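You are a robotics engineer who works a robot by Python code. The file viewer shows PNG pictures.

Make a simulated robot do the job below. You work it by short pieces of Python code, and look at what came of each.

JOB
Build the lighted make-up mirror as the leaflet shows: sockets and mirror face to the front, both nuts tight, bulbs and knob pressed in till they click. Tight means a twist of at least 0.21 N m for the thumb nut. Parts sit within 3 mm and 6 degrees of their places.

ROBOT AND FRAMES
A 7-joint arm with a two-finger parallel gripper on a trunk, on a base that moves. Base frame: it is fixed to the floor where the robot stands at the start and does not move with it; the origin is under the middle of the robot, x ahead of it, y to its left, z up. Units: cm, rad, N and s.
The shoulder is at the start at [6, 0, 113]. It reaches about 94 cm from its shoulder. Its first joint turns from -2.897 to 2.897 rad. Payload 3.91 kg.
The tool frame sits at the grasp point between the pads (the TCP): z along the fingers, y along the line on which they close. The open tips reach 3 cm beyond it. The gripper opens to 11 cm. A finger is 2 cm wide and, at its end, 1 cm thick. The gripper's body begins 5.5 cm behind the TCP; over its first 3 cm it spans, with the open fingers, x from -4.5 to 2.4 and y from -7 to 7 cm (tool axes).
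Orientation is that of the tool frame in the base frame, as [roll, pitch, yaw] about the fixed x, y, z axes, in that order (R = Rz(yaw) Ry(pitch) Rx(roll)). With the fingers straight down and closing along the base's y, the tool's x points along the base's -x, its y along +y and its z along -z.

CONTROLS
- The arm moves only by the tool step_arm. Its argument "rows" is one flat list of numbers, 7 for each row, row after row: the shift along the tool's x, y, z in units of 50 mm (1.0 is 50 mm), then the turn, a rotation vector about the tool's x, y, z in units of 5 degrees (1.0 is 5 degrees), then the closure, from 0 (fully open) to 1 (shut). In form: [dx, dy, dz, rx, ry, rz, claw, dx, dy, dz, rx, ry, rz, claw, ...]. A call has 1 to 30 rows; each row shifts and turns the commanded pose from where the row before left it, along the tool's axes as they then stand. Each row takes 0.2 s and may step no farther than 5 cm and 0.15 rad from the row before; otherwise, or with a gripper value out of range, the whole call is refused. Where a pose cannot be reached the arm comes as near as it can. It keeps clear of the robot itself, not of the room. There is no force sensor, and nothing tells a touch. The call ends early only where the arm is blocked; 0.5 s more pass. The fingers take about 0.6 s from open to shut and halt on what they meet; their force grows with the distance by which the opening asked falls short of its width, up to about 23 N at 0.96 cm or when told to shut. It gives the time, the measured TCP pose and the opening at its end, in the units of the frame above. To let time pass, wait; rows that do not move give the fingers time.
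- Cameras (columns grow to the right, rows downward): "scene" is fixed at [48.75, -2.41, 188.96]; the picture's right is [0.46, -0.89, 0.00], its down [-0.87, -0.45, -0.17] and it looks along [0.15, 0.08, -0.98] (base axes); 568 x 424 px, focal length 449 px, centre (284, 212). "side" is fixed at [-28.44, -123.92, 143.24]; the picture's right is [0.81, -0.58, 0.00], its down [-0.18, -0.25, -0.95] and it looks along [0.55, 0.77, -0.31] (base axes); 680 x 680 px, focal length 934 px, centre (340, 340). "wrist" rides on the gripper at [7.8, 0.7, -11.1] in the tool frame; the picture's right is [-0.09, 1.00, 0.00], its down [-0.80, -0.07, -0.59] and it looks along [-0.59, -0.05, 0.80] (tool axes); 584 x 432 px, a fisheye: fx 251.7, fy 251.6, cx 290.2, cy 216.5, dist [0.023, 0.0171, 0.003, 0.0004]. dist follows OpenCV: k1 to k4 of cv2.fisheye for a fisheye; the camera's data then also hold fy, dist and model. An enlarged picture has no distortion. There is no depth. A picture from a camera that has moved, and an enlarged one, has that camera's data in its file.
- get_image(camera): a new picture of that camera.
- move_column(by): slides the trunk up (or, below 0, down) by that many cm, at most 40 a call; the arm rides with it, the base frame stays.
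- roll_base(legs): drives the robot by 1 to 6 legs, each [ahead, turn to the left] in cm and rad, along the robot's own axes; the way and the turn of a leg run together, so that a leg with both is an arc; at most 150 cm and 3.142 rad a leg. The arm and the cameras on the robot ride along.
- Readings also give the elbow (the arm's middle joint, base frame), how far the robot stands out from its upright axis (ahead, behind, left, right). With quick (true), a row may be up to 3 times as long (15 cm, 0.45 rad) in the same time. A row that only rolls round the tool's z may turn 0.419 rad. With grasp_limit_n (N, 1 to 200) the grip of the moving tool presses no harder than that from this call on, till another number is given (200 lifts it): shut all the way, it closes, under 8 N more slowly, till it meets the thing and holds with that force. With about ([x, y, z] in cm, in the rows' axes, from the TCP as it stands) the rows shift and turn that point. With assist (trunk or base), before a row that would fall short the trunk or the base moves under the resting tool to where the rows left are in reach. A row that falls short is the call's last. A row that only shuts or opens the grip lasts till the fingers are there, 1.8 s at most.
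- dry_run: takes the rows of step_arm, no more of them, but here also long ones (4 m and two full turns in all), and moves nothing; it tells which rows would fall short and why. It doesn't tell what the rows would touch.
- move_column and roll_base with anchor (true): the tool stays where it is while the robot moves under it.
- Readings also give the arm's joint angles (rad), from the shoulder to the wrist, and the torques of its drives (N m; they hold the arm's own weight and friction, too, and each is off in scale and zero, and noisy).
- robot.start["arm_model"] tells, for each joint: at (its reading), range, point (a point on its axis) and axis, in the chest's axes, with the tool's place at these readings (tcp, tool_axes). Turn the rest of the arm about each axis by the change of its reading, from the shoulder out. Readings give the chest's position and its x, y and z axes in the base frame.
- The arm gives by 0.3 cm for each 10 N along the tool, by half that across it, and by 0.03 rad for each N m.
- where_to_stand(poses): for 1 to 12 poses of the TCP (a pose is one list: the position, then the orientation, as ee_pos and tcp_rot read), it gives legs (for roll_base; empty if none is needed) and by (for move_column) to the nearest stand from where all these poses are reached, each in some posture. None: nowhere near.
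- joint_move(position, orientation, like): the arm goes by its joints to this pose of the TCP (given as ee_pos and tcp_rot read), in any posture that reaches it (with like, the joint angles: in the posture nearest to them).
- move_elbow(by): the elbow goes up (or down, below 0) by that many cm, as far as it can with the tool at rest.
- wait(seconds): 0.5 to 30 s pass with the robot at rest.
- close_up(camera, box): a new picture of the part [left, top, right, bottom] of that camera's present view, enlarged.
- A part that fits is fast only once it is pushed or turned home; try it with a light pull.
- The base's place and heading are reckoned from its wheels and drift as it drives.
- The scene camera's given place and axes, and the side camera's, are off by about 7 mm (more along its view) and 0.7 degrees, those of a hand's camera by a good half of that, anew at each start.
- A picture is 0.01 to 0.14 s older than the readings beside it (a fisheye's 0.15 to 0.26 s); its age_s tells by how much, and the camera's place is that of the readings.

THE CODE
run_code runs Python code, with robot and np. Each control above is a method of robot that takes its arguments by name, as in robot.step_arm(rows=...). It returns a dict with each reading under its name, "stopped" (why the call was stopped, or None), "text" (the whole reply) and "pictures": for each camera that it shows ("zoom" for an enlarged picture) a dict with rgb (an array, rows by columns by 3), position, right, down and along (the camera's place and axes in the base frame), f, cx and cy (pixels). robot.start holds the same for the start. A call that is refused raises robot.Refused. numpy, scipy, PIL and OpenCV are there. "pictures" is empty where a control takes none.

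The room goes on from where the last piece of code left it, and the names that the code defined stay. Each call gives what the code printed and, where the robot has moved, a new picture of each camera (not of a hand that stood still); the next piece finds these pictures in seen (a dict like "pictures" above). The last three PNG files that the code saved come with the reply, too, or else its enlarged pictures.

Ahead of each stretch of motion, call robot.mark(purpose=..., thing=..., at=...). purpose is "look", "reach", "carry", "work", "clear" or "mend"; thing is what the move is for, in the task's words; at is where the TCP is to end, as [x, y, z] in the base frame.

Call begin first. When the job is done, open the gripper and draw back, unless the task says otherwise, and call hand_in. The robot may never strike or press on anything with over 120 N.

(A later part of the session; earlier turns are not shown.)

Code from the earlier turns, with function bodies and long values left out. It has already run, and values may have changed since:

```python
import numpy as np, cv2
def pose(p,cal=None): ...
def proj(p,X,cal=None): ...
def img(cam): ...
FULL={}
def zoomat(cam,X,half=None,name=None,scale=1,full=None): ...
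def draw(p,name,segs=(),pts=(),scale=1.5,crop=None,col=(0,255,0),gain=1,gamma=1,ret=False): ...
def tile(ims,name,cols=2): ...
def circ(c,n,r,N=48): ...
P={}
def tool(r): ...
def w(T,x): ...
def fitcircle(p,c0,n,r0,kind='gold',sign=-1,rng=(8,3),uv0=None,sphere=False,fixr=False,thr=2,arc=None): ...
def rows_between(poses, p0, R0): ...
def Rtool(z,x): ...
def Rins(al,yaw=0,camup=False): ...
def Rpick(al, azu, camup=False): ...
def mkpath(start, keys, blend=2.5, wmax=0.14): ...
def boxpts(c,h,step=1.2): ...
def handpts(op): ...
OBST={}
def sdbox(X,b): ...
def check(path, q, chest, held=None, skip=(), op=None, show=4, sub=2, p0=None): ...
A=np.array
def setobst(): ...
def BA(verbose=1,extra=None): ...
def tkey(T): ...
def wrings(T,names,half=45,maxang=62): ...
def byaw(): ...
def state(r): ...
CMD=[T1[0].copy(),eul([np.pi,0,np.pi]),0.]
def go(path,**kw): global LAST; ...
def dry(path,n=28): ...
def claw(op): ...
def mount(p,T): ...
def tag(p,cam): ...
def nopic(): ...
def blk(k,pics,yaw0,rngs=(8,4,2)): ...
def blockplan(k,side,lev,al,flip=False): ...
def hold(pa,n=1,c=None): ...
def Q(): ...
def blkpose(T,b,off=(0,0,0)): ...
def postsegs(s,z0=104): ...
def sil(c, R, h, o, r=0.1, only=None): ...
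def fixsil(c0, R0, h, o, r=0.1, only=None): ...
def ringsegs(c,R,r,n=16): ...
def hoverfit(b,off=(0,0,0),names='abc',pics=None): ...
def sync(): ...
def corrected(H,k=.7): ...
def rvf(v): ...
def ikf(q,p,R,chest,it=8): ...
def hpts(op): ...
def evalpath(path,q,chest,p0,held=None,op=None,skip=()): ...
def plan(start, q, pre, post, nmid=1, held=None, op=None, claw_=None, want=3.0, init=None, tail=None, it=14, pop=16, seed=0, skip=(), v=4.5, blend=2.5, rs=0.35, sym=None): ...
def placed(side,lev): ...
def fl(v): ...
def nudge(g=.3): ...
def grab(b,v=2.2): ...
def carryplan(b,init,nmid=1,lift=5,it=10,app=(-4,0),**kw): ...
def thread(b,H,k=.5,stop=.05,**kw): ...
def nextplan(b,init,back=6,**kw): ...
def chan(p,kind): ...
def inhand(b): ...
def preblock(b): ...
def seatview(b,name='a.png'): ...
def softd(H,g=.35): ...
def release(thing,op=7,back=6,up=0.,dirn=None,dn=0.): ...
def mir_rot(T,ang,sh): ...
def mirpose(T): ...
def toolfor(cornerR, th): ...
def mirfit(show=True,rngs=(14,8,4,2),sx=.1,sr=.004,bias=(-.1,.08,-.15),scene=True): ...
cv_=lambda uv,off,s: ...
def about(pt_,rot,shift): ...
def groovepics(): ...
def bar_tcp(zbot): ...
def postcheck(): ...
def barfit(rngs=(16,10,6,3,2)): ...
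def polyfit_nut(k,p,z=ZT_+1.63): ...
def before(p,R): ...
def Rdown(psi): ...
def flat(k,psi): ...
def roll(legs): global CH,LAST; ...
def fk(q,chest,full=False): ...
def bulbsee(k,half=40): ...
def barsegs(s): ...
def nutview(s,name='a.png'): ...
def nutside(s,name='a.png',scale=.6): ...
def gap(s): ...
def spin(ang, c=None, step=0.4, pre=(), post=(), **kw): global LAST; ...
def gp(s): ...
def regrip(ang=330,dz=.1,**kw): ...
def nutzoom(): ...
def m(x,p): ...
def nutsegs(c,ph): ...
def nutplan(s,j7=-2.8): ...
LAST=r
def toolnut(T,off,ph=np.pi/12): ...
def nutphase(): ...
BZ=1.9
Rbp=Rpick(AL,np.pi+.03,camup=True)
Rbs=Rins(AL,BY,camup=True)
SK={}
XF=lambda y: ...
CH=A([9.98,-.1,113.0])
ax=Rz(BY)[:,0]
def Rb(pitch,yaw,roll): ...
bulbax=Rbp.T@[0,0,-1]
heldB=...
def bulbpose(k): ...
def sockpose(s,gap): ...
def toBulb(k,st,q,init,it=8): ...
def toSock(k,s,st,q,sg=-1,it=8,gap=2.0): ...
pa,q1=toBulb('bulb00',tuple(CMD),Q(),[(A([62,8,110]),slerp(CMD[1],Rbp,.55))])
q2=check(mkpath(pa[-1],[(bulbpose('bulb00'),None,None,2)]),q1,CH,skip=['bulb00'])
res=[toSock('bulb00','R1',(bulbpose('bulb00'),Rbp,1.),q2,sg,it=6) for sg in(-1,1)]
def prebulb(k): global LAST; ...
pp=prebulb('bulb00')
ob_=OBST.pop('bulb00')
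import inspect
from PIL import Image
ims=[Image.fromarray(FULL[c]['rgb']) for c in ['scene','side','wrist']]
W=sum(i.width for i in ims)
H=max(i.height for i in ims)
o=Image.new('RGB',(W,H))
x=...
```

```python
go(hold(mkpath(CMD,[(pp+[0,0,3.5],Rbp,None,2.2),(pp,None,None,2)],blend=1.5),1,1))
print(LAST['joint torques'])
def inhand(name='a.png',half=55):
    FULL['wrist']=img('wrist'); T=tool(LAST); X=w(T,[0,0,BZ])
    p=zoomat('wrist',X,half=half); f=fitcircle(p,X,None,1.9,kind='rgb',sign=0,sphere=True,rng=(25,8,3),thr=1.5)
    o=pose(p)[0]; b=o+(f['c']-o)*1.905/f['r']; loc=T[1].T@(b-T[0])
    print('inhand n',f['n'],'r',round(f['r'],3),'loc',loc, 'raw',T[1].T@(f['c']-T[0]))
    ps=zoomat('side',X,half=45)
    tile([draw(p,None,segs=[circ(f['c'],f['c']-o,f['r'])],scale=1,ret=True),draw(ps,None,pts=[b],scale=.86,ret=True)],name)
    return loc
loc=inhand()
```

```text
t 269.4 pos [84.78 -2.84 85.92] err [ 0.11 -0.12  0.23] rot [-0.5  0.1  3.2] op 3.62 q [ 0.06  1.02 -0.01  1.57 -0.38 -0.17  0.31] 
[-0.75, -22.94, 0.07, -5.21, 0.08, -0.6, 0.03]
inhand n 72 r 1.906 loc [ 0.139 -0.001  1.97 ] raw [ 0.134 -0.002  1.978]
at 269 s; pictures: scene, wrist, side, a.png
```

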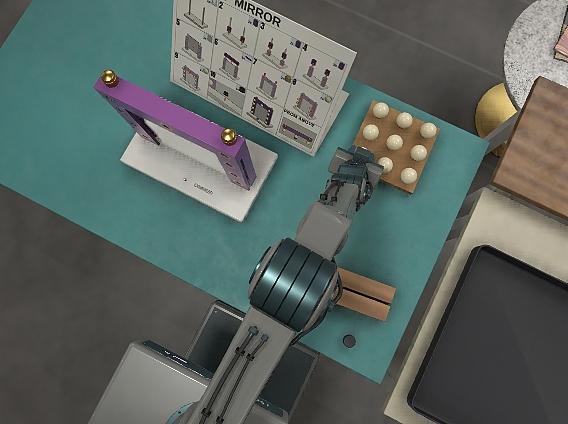

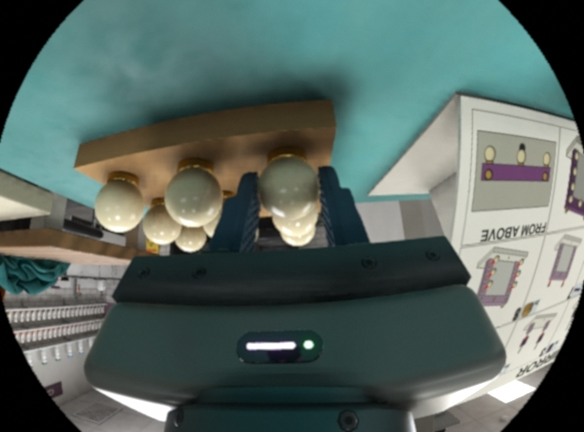

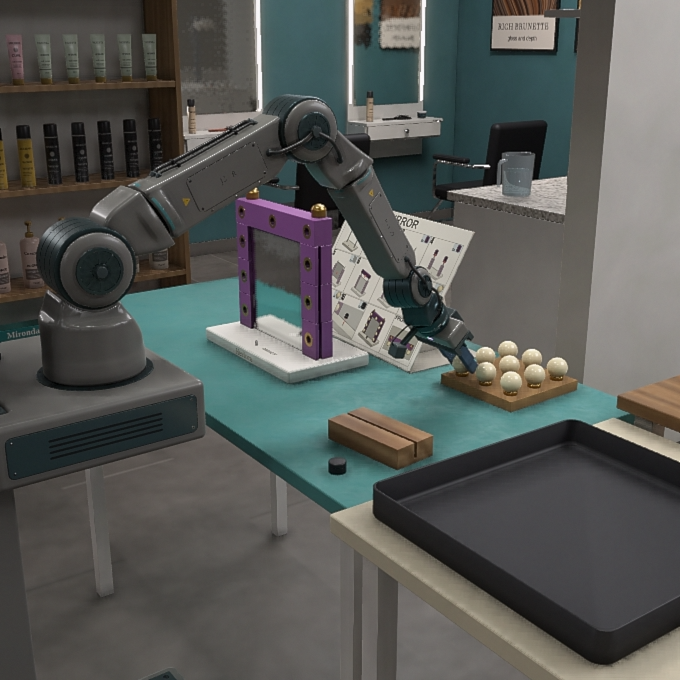

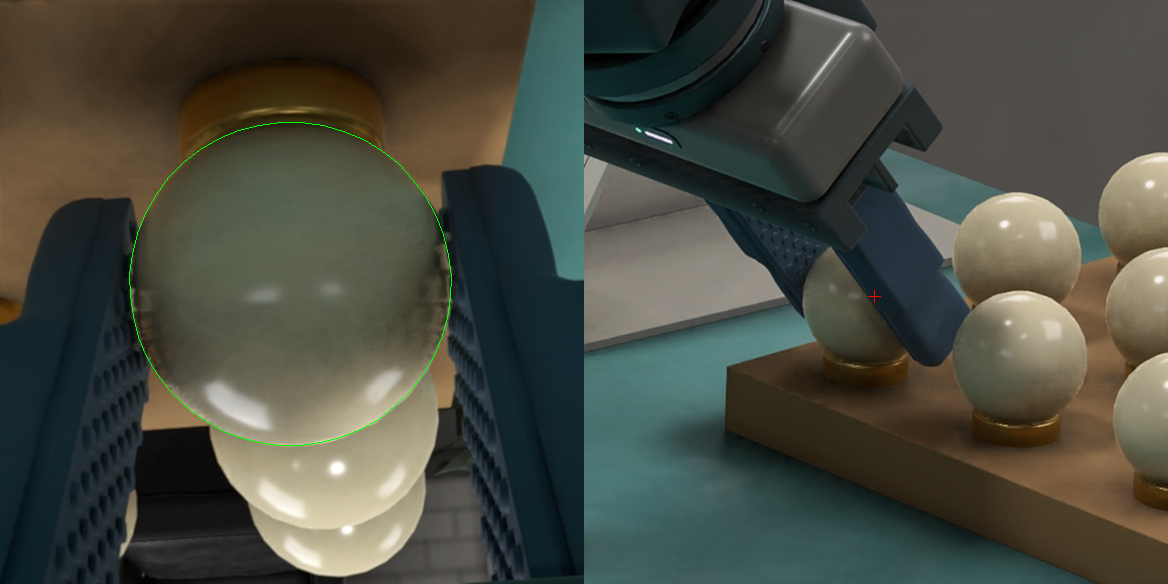

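```python
pa=[(p.copy(),R.copy(),c) for p,R,c in res[0][0]]
d0=CMD[0]-bulbpose('bulb00'); n=len(pa)
for i in range(n):
    pa[i]=(pa[i][0]+d0*max(0,1-max(0,i-3)/6)-ax*0.6*min(1,max(0,(i-(n-8))/5)),pa[i][1],1)
print(np.round([p for p,R,c in pa],1))
robot.mark(purpose='carry',thing='first bulb',at=fl(pa[-1][0]))
go(hold(pa,1))
loc=inhand()
```

```text
[[ 84.7  -2.7  86.2]
 [ 84.7  -2.7  87.7]
 [ 84.4  -2.7  89.6]
 [ 83.1  -2.3  91.3]
 [ 81.1  -1.8  92.8]
 [ 79.1  -1.3  94.4]
 [ 77.1  -0.7  95.9]
 [ 75.1  -0.2  97.4]
 [ 73.    0.3  98.9]
 [ 71.    0.9 100.4]
 [ 69.    1.4 101.7]
 [ 67.1   2.4 102.1]
 [ 65.3   3.7 101.4]
 [ 63.6   5.  100.6]
 [ 61.8   6.3  99.8]
 [ 60.    7.6  99. ]
 [ 58.2   9.   98.3]
 [ 56.5  10.3  97.5]
 [ 54.7  11.6  96.7]
 [ 53.5  12.9  95.8]
 [ 53.6  14.   94.8]
 [ 54.5  15.1  93.7]
 [ 55.2  16.1  92.5]
 [ 55.9  17.2  91.4]
 [ 56.6  18.3  90.2]
 [ 57.3  19.3  89.1]
 [ 58.3  20.   88.3]
 [ 59.4  20.1  88. ]
 [ 59.8  20.1  87.9]]
t 275.5 pos [59.82 20.06 87.97] err [-0.02 -0.07  0.03] rot [4.9 2.6 2. ] op 3.62 q [-0.55  0.82  0.06  2.31 -2.5   0.89 -0.05] 
inhand n 72 r 1.899 loc [ 0.13  -0.01   2.033] raw [ 0.154 -0.008  1.99 ]
at 276 s; pictures: scene, wrist, side, a.png
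```

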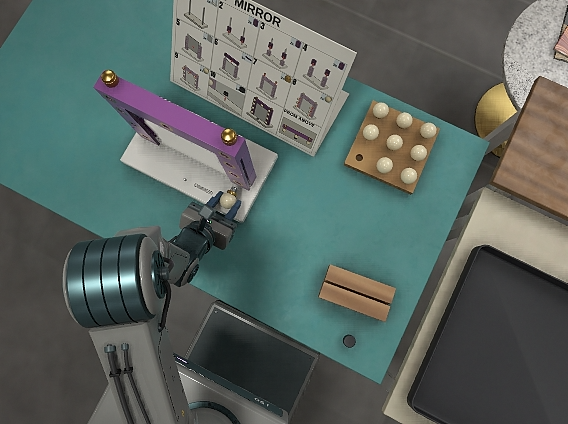

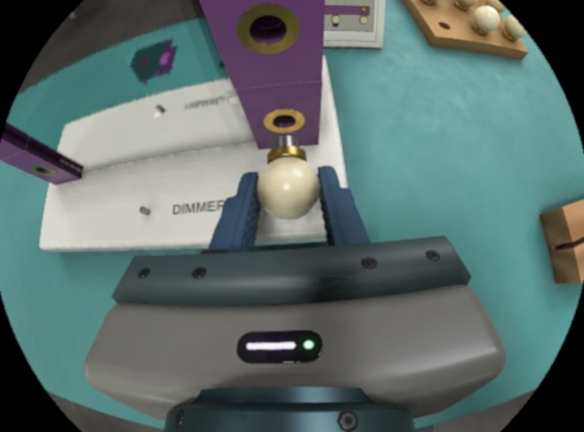

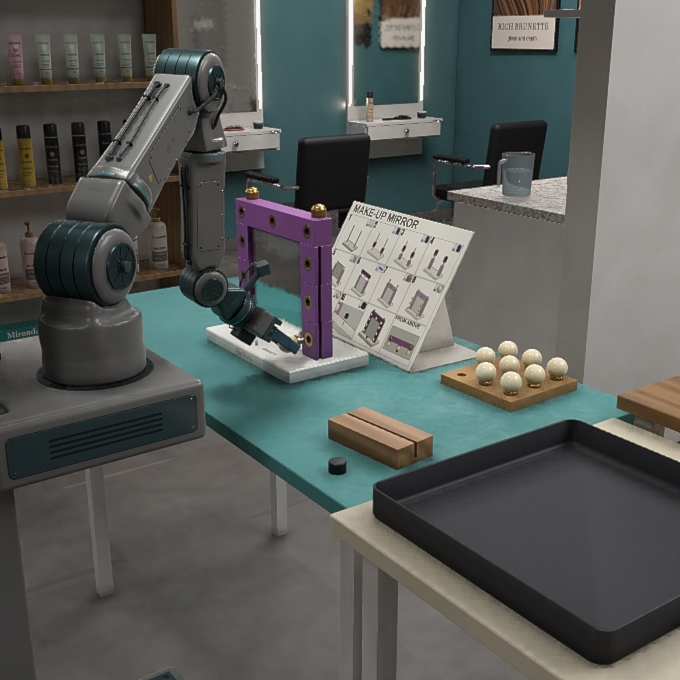

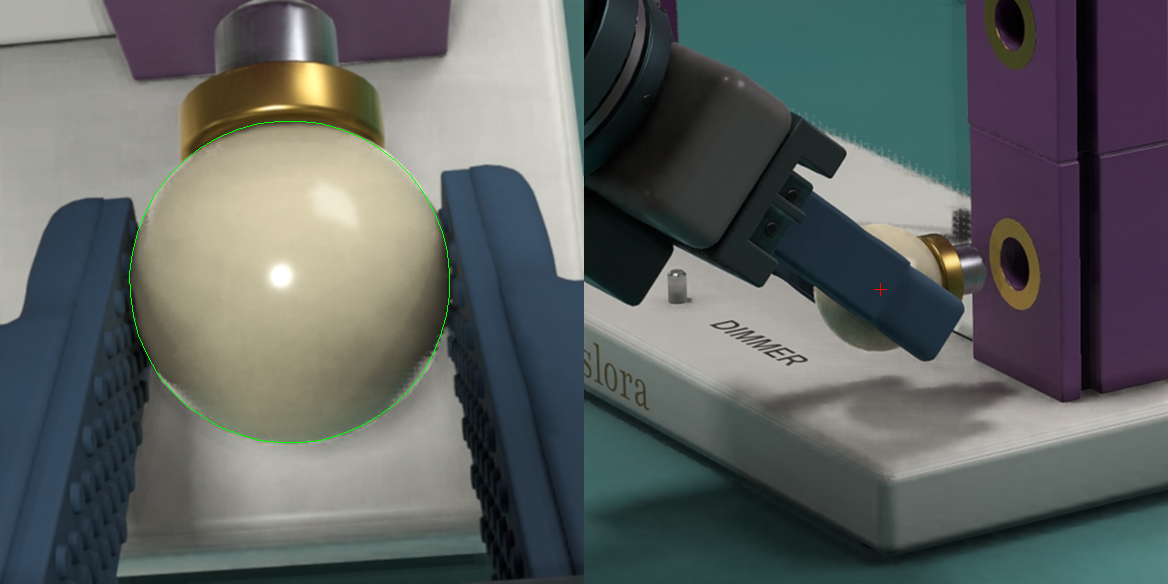

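```python
FULL['wrist']=img('wrist'); T=tool(LAST); s='R1'
pw=zoomat('wrist',SK[s]-ax*2.2,half=48); ps=zoomat('side',SK[s]-ax*2.2,half=24); pc=zoomat('scene',SK[s]-ax*3.2,half=22)
fw=fitcircle(pw,SK[s],ax,1.4,kind='rgb',sign=0,rng=(12,6,3),thr=1.5); print('wrist ring',fw['c']-SK[s],fw['r'],fw['n'])
fs=fitcircle(ps,SK[s],ax,1.4,kind='rgb',sign=0,rng=(12,6,3),thr=1.5); print('side ring',fs['c']-SK[s],fs['r'],fs['n'])
C=w(T,loc); a=T[1]@bulbax if np.ndim(bulbax)==1 else None
print(C,a,bulbax)
def bulbsegs(C,a,o,L=1.2):
    return [circ(C,C-o,1.905),circ(C+a*2.25,a,1.25),circ(C+a*(2.25+L),a,.62),circ(C+a*(2.25+L-.2),a,.8)]
ims=[draw(p,None,segs=bulbsegs(C,a,pose(p)[0])+[circ(SK[s],ax,1.4),circ(SK[s],ax,.82)],scale=1.2,ret=True) for p in (pw,ps,pc)]
tile(ims,'a.png',cols=3)
tile([draw(p,None,scale=1.2,ret=True) for p in (pw,ps,pc)],'b.png',cols=3)
```

```text
wrist ring [-0.    -0.042  0.303] 1.3562193794419557 72
side ring [-0.    -0.072 -0.034] 1.3897842398186089 72
[61.457 20.069 86.759] [ 1.    -0.004 -0.003] [ 0.643 -0.     0.766]
at 276 s; pictures: none, as the robot has not moved
```

```python
import os
print(os.getcwd(), os.listdir('.')[:20], [ (f,os.path.getsize(f)) for f in ['a.png','b.png'] if os.path.exists(f)])
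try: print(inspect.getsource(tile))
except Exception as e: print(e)
ims=[draw(p,None,segs=bulbsegs(C,a,pose(p)[0])+[circ(SK[s],ax,1.4),circ(SK[s],ax,.82)],scale=1,ret=True) for p in (pw,ps)]
tile(ims,'c.png',cols=2)
```

```text
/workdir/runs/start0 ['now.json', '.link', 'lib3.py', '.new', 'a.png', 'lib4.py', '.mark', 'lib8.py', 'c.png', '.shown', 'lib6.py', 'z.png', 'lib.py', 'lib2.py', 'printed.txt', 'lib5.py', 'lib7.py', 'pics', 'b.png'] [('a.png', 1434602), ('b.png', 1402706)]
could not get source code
at 276 s; pictures: c.png
```

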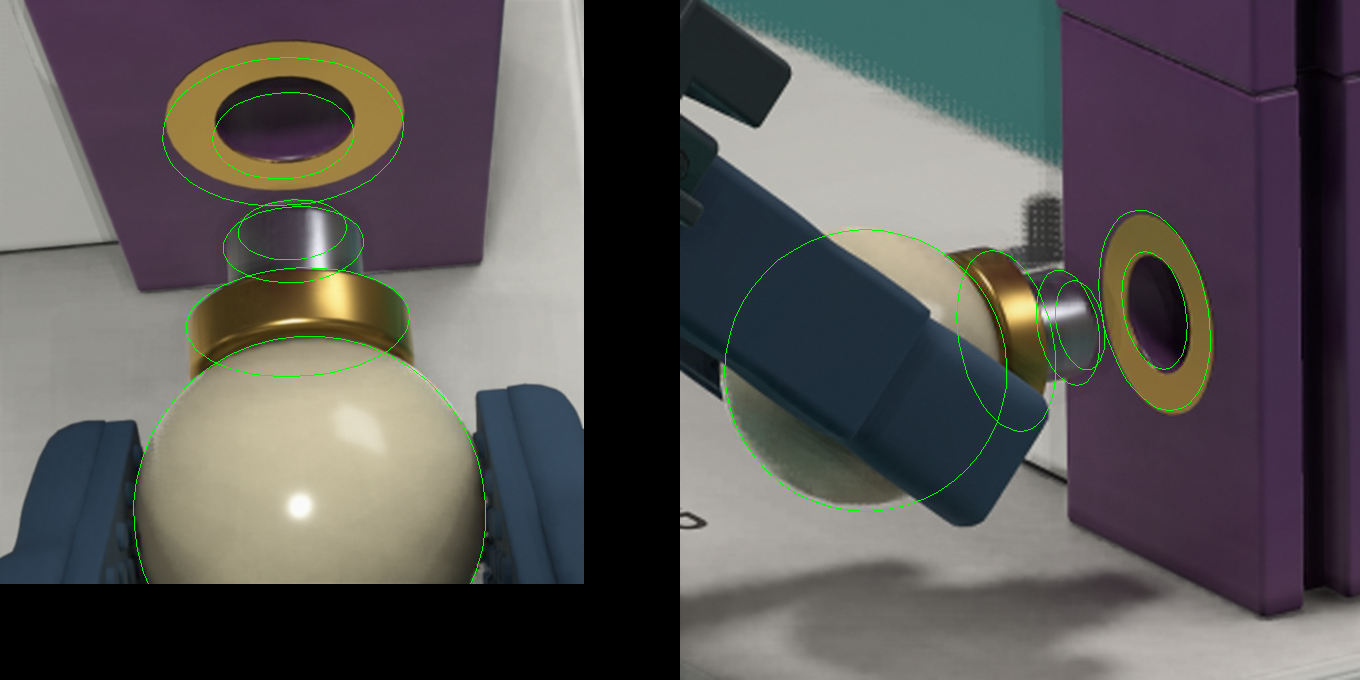

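```python
from scipy.ndimage import map_coordinates, gaussian_filter
from scipy.optimize import least_squares
def un(v): return v/np.linalg.norm(v)
BM=dict(rc=1.24,rs=.77,L=3.42,sc=2.25)
def bfeat(C,a,o,cam,M=None):
    M=M or BM; F=[]  # (tag, points)
    v=un(C-o); n=un(np.cross(a,v)); u=np.cross(n,a)  # u: across the axis, along the view
    if u@v>0: u=-u   # u towards the camera
    e1=un(a-v*(a@v)); e2=np.cross(v,e1); D=np.linalg.norm(C-o); k=np.sqrt(1-(1.905/D)**2)
    if e2[2 if cam=='side' else 1]<0: e2=-e2
    if n[2 if cam=='side' else 1]<0: n=-n
    def arc(c,x,y,r,t0,t1,m): t=np.radians(np.linspace(t0,t1,m)); return c+r*(np.outer(np.cos(t),x)+np.outer(np.sin(t),y))
    c0=C-v*1.905**2/D
    if cam=='wrist':
        F+=[('sph',arc(c0,e1,e2,1.905*k,-65,65,24)),('sph',arc(c0,e1,e2,1.905*k,125,235,20))]
        F+=[('col',arc(C+a*M['sc'],u,n,M['rc'],-80,80,22))]
        for sg in(1,-1): F+=[('stem',A([C+a*t+n*sg*M['rs'] for t in np.linspace(2.9,3.25,6)]))]
    else:
        F+=[('sph',arc(c0,e1,e2,1.905*k,50,95,10)),('sph',arc(c0,e1,e2,1.905*k,185,265,16))]
        for sg in(1,-1): F+=[('stem',A([C+a*t+n*sg*M['rs'] for t in np.linspace(2.8,3.25,7)]))]
        F+=[('col',A([C+a*t+n*M['rc'] for t in np.linspace(1.7,2.1,5)]))]
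    return F
def pj(p,X): return np.array([proj(p,x) for x in X]).reshape(-1,2)
def edges(p,F,rng):
    if '_g' not in p: p['_g']=gaussian_filter(p['rgb'].astype(float)**.7,(1.2,1.2,0))
    G=p['_g']; out=[]
    for tag,X in F:
        uv=pj(p,X); t=np.gradient(uv,axis=0); nn=np.c_[t[:,1],-t[:,0]]; nn/=np.linalg.norm(nn,axis=1)[:,None]
        ss=np.arange(-rng,rng+.01,.25); Pq=uv[:,None]+nn[:,None]*ss[None,:,None]
        I=np.stack([map_coordinates(G[...,c],[Pq[...,1],Pq[...,0]],order=1,mode='nearest') for c in range(3)],-1)
        g=np.linalg.norm(np.gradient(I,axis=1),axis=2)*4; j=g[:,1:-1].argmax(1)+1; gm=g[np.arange(len(j)),j]
        out.append((uv+nn*ss[j][:,None],nn,np.clip(gm/1.0,0,1)*(j>1)*(j<len(ss)-2)))
    return out
def bulbfit(p,C,a,cam,rngs=(10,5,3),wa=8.):
    o=pose(p)[0]; x=np.zeros(5); b1=un(np.cross(a,[0,0,1.])); b2=np.cross(b1,a); v=un(C-o)
    f=lambda x:(C+x[:3],un(a+b1*x[3]+b2*x[4]))
    for r_ in rngs:
        E=edges(p,bfeat(*f(x),o,cam),r_)
        def rs(x):
            F=bfeat(*f(x),o,cam); R=[((pj(p,X)-e[0])*e[1]).sum(1)*e[2] for (t,X),e in zip(F,E)]
            return np.r_[np.concatenate(R),x[3:]*wa,(x[:3]@v)*(30 if cam=='side' else 1)]
        s_=least_squares(rs,x,loss='soft_l1',f_scale=.7); x=s_.x
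    Cf,af=f(x); F=bfeat(Cf,af,o,cam)
    return Cf,af,F,[(t,round(float(np.median(((pj(p,X)-e[0])*e[1]).sum(1))),1)) for (t,X),e in zip(F,E)]
Cw,aw,Fw,rw=bulbfit(pw,C,a,'wrist'); print(Cw,aw,rw,'tip',Cw+aw*3.3)
Cs,as_,Fs,rs_=bulbfit(ps,C,a,'side'); print(Cs,as_,rs_,'tip',Cs+as_*3.3)
tile([draw(pw,None,segs=[X for t,X in Fw],ret=True,scale=1),draw(ps,None,segs=[X for t,X in Fs],ret=True,scale=.86)],'c.png')
```

```text
[61.398 20.056 86.863] [ 1.     0.001 -0.027] [('sph', -0.1), ('sph', 0.6), ('col', 0.2), ('stem', 0.3), ('stem', -0.5)] tip [64.697 20.06  86.772]
[61.443 20.117 86.838] [ 0.995  0.096 -0.037] [('sph', -2.7), ('sph', -0.7), ('stem', 1.7), ('stem', -0.6), ('col', -0.2)] tip [64.725 20.434 86.716]
at 276 s; pictures: c.png
```

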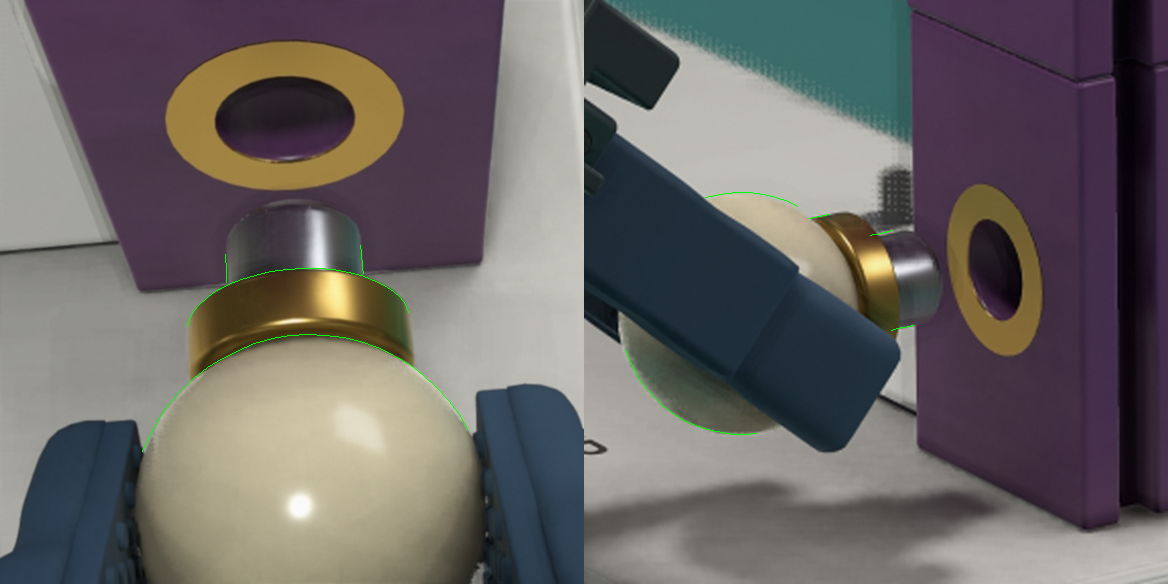

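```python
Cs,as_,Fs,rs_=bulbfit(ps,C,a,'side',wa=3000); print(Cs,as_,rs_,'tip',Cs+as_*3.3)
print('tq0',LAST['joint torques'])
p0=CMD[0]+[0,-.01,-.08]
robot.mark(purpose='carry',thing='first bulb',at=fl(p0+ax*1.95))
go(hold(mkpath(CMD,[(p0+ax*.8,None,1,.8),(p0+ax*1.95,None,1,.4)],blend=.2),1))
print(LAST['joint torques'])
def look(s,name='a.png',back=2.2):
    global pw,ps
    FULL['wrist']=img('wrist'); T=tool(LAST)
    pw=zoomat('wrist',w(T,[0,0,BZ])+ax*1.5,half=55); ps=zoomat('side',w(T,[0,0,BZ])+ax*1.5,half=24)
    C=w(T,loc); a=T[1]@bulbax
    Cw,aw,Fw,rw=bulbfit(pw,C,a,'wrist'); print('in hand: dC',T[1].T@(Cw-C),'axis',T[1].T@aw-bulbax,rw)
    tile([draw(pw,None,segs=bulbsegs(C,a,pose(pw)[0])[:2],ret=True,scale=1),draw(ps,None,ret=True,scale=.86)],name)
look('R1')
```

```text
[61.445 20.116 86.842] [ 1.    -0.004 -0.003] [('sph', -2.7), ('sph', -0.3), ('stem', 1.0), ('stem', -1.8), ('col', -0.5)] tip [64.745 20.102 86.833]
tq0 [-0.37, -18.66, -0.05, -1.86, 0.04, 0.91, 0.02]
t 276.8 pos [61.78 19.99 87.84] err [-0.01 -0.12 -0.02] rot [-3.6  1.7  1.9] op 3.62 q [-0.54  0.83  0.04  2.26 -2.5   0.85 -0.08] 
[0.04, -20.28, 0.06, -2.91, -0.13, 1.3, 0.04]
in hand: dC [ 0.003  0.006 -0.013] axis [-0.009  0.001  0.007] [('sph', -0.1), ('sph', 0.2), ('col', -0.0), ('stem', -0.4), ('stem', 3.0)]
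at 277 s; pictures: scene, wrist, side, a.png
```

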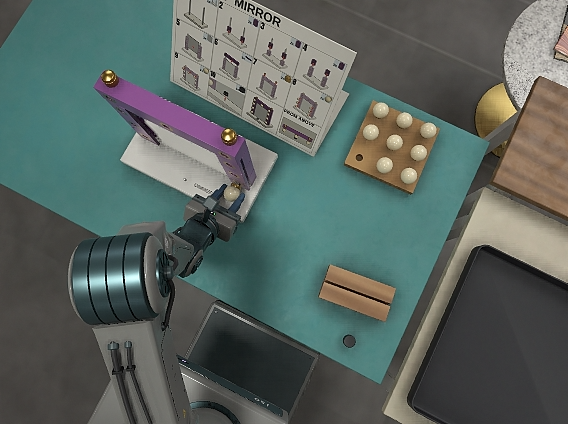

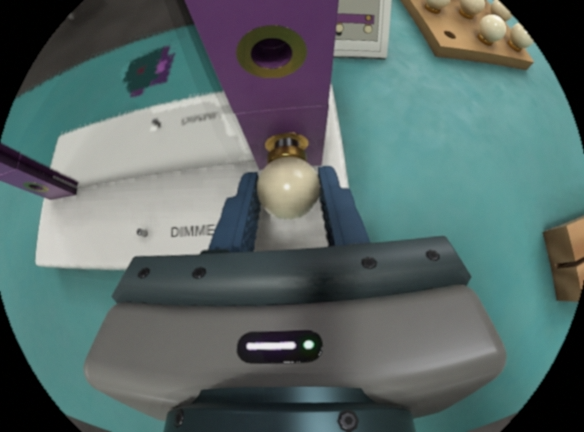

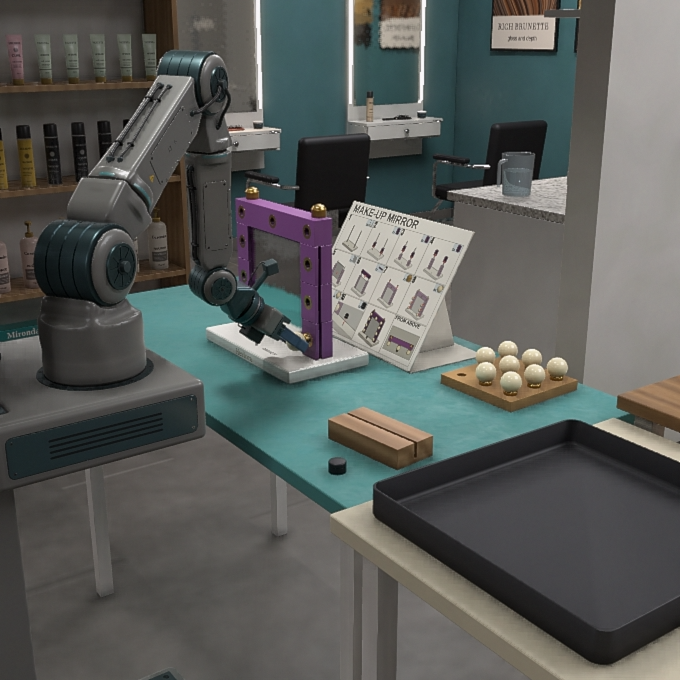

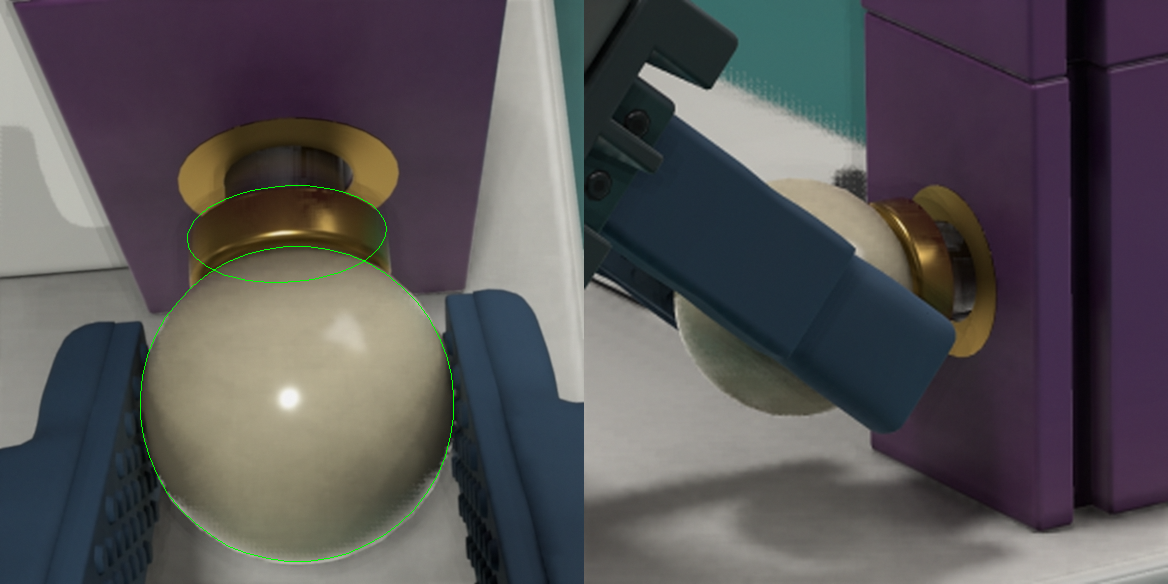

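```python
def ringref(names=('R3','R4','L4')):
    out={}
    for s_ in names:
        p=zoomat('side',SK[s_],half=14); f=fitcircle(p,SK[s_],ax,1.4,kind='rgb',sign=0,rng=(25,10,5),thr=1.0); out[s_]=(f['c']-SK[s_]).round(2),round(f['r'],2),f['n']
    return out
print(ringref())
robot.mark(purpose='work',thing='first bulb',at=fl(CMD[0]+ax*.7))
go(hold(mkpath(CMD,[(CMD[0]+ax*1.05,None,1,.3)],blend=.2),1))
print(LAST['joint torques']); print(ringref())
look('R1')
```

```text
{'R3': (array([-0.  , -0.05,  0.04]), np.float64(1.44), 72), 'R4': (array([-0.  , -0.01,  0.02]), np.float64(1.4), 72), 'L4': (array([-0.  , -0.02,  0.02]), np.float64(1.41), 72)}
t 277.9 pos [62.38 19.94 87.84] err [-0.46 -0.16 -0.02] rot [-2.9  5.7 -2.3] op 3.62 q [-0.53  0.84  0.04  2.24 -2.5   0.83 -0.09] 
[0.7, -23.1, -1.07, -7.28, -0.66, 2.7, -0.05]
{'R3': (array([-0.  , -0.04,  0.03]), np.float64(1.44), 72), 'R4': (array([-0.  , -0.01,  0.02]), np.float64(1.4), 72), 'L4': (array([-0.  , -0.02,  0.02]), np.float64(1.4), 72)}
in hand: dC [-0.004  0.007  0.002] axis [ 0.004 -0.001 -0.004] [('sph', 0.1), ('sph', 0.0), ('col', -0.1), ('stem', -0.6), ('stem', 0.8)]
at 278 s; pictures: scene, wrist, side, a.png
```

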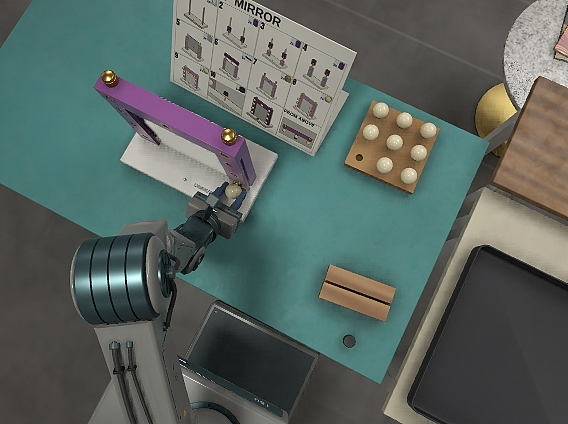

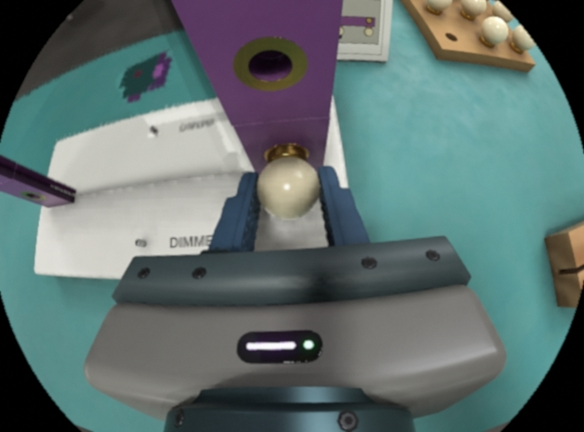

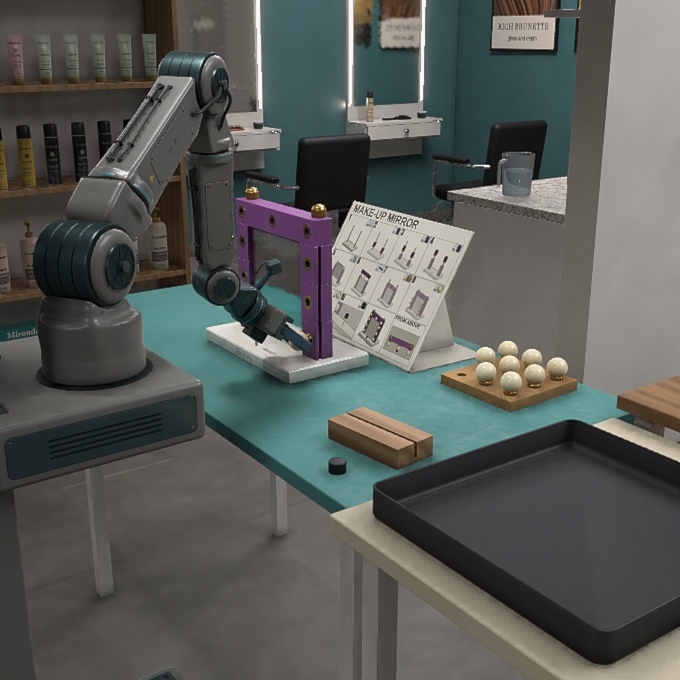

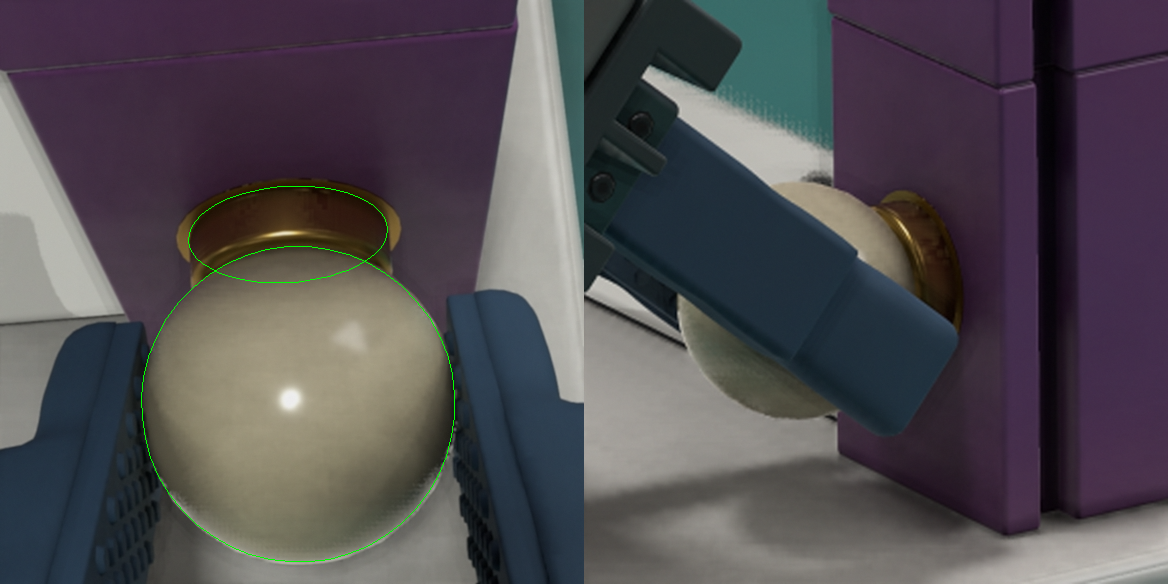

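```python
def gapw(p=None,s0=2.25,rng=8):
    p=p or pw; T=tool(LAST); C=w(T,loc); a=T[1]@bulbax; o=pose(p)[0]
    C,a2,F,r_=bulbfit(p,C,a,'wrist',wa=3000); v=un(C-o); n=un(np.cross(a,v)); u=np.cross(n,a); u=u if u@v<0 else -u
    t=np.radians(np.linspace(-75,75,30)); arc=lambda s,r:C+a*s+r*(np.outer(np.cos(t),u)+np.outer(np.sin(t),n))
    G=p['rgb'].astype(float); gold=gaussian_filter((G[...,1]-G[...,2])/(G.sum(2)+20),1.); ss=np.arange(2.0,3.4,.01); sc=[]
    for s_ in ss:
        i,o_=pj(p,arc(s_,1.35)),pj(p,arc(s_,1.45)); sc.append((map_coordinates(gold,i.T[::-1],order=1)-map_coordinates(gold,o_.T[::-1],order=1)).mean())
    return round(ss[int(np.argmax(sc))]-2.25,2),round(max(sc),3)
print('gap pressed',gapw())
go(hold(mkpath(CMD,[(CMD[0]-ax*.72,None,1,.4)],blend=.2),1))
print(LAST['joint torques']); look('R1'); print('gap pulled',gapw())
```

```text
gap pressed (np.float64(0.02), np.float64(0.269))
t 278.7 pos [62.37 19.95 87.81] err [ 0.25 -0.15 -0.05] rot [-1.7 -2.3 -5.8] op 3.62 q [-0.54  0.84  0.04  2.24 -2.5   0.84 -0.09] 
[-2.25, -19.44, 1.41, -1.5, -0.25, 0.98, -0.08]
in hand: dC [-0.003  0.006 -0.002] axis [ 0.006  0.001 -0.005] [('sph', 0.1), ('sph', 0.1), ('col', 0.1), ('stem', 0.7), ('stem', 1.4)]
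gap pulled (np.float64(0.03), np.float64(0.267))
at 279 s; pictures: scene, wrist, side, a.png
```

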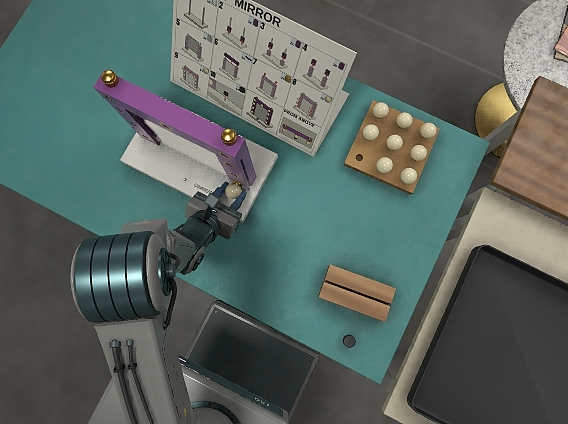

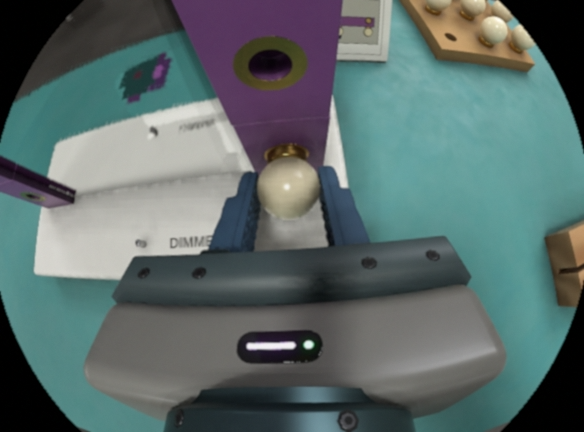

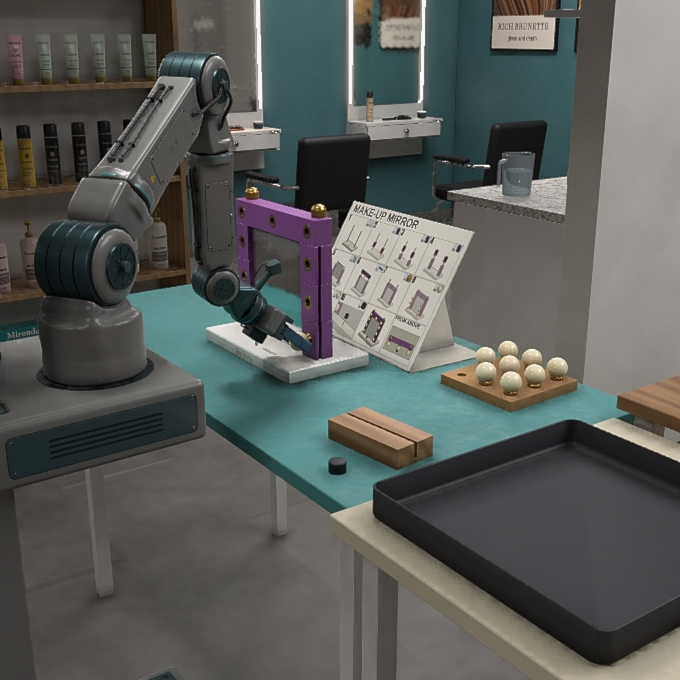

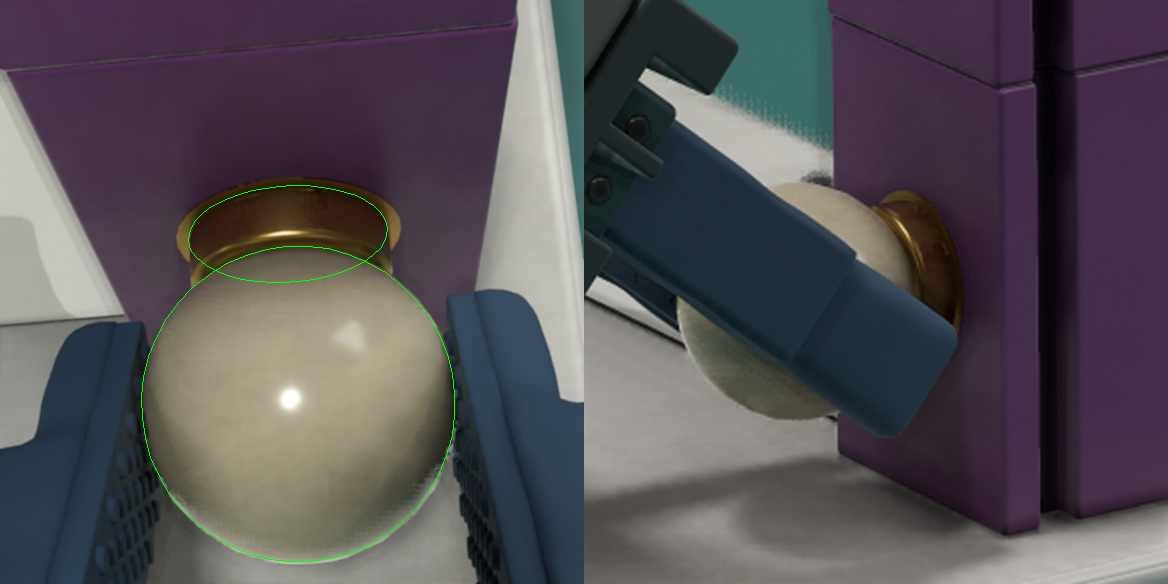

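```python
go(hold(mkpath(CMD,[(CMD[0]-ax*.25+[0,-.08,0],None,1,.4)],blend=.2),1))
print(LAST['joint torques']); look('R1'); print('gap pulled',gapw())
```

```text
t 279.2 pos [61.84 20.04 87.84] err [-0.03  0.01 -0.02] rot [-3.6 -2.3 -0.1] op 3.62 q [-0.54  0.83  0.04  2.25 -2.51  0.85 -0.08] 
[-0.3, -19.84, 0.56, -2.74, -0.11, 1.05, 0.01]
in hand: dC [-0.003  0.005 -0.005] axis [ 0.002 -0.003 -0.002] [('sph', 0.1), ('sph', 0.0), ('col', -0.1), ('stem', -1.0), ('stem', -0.1)]
gap pulled (np.float64(0.2), np.float64(0.24))
at 279 s; pictures: scene, wrist, side, a.png
```

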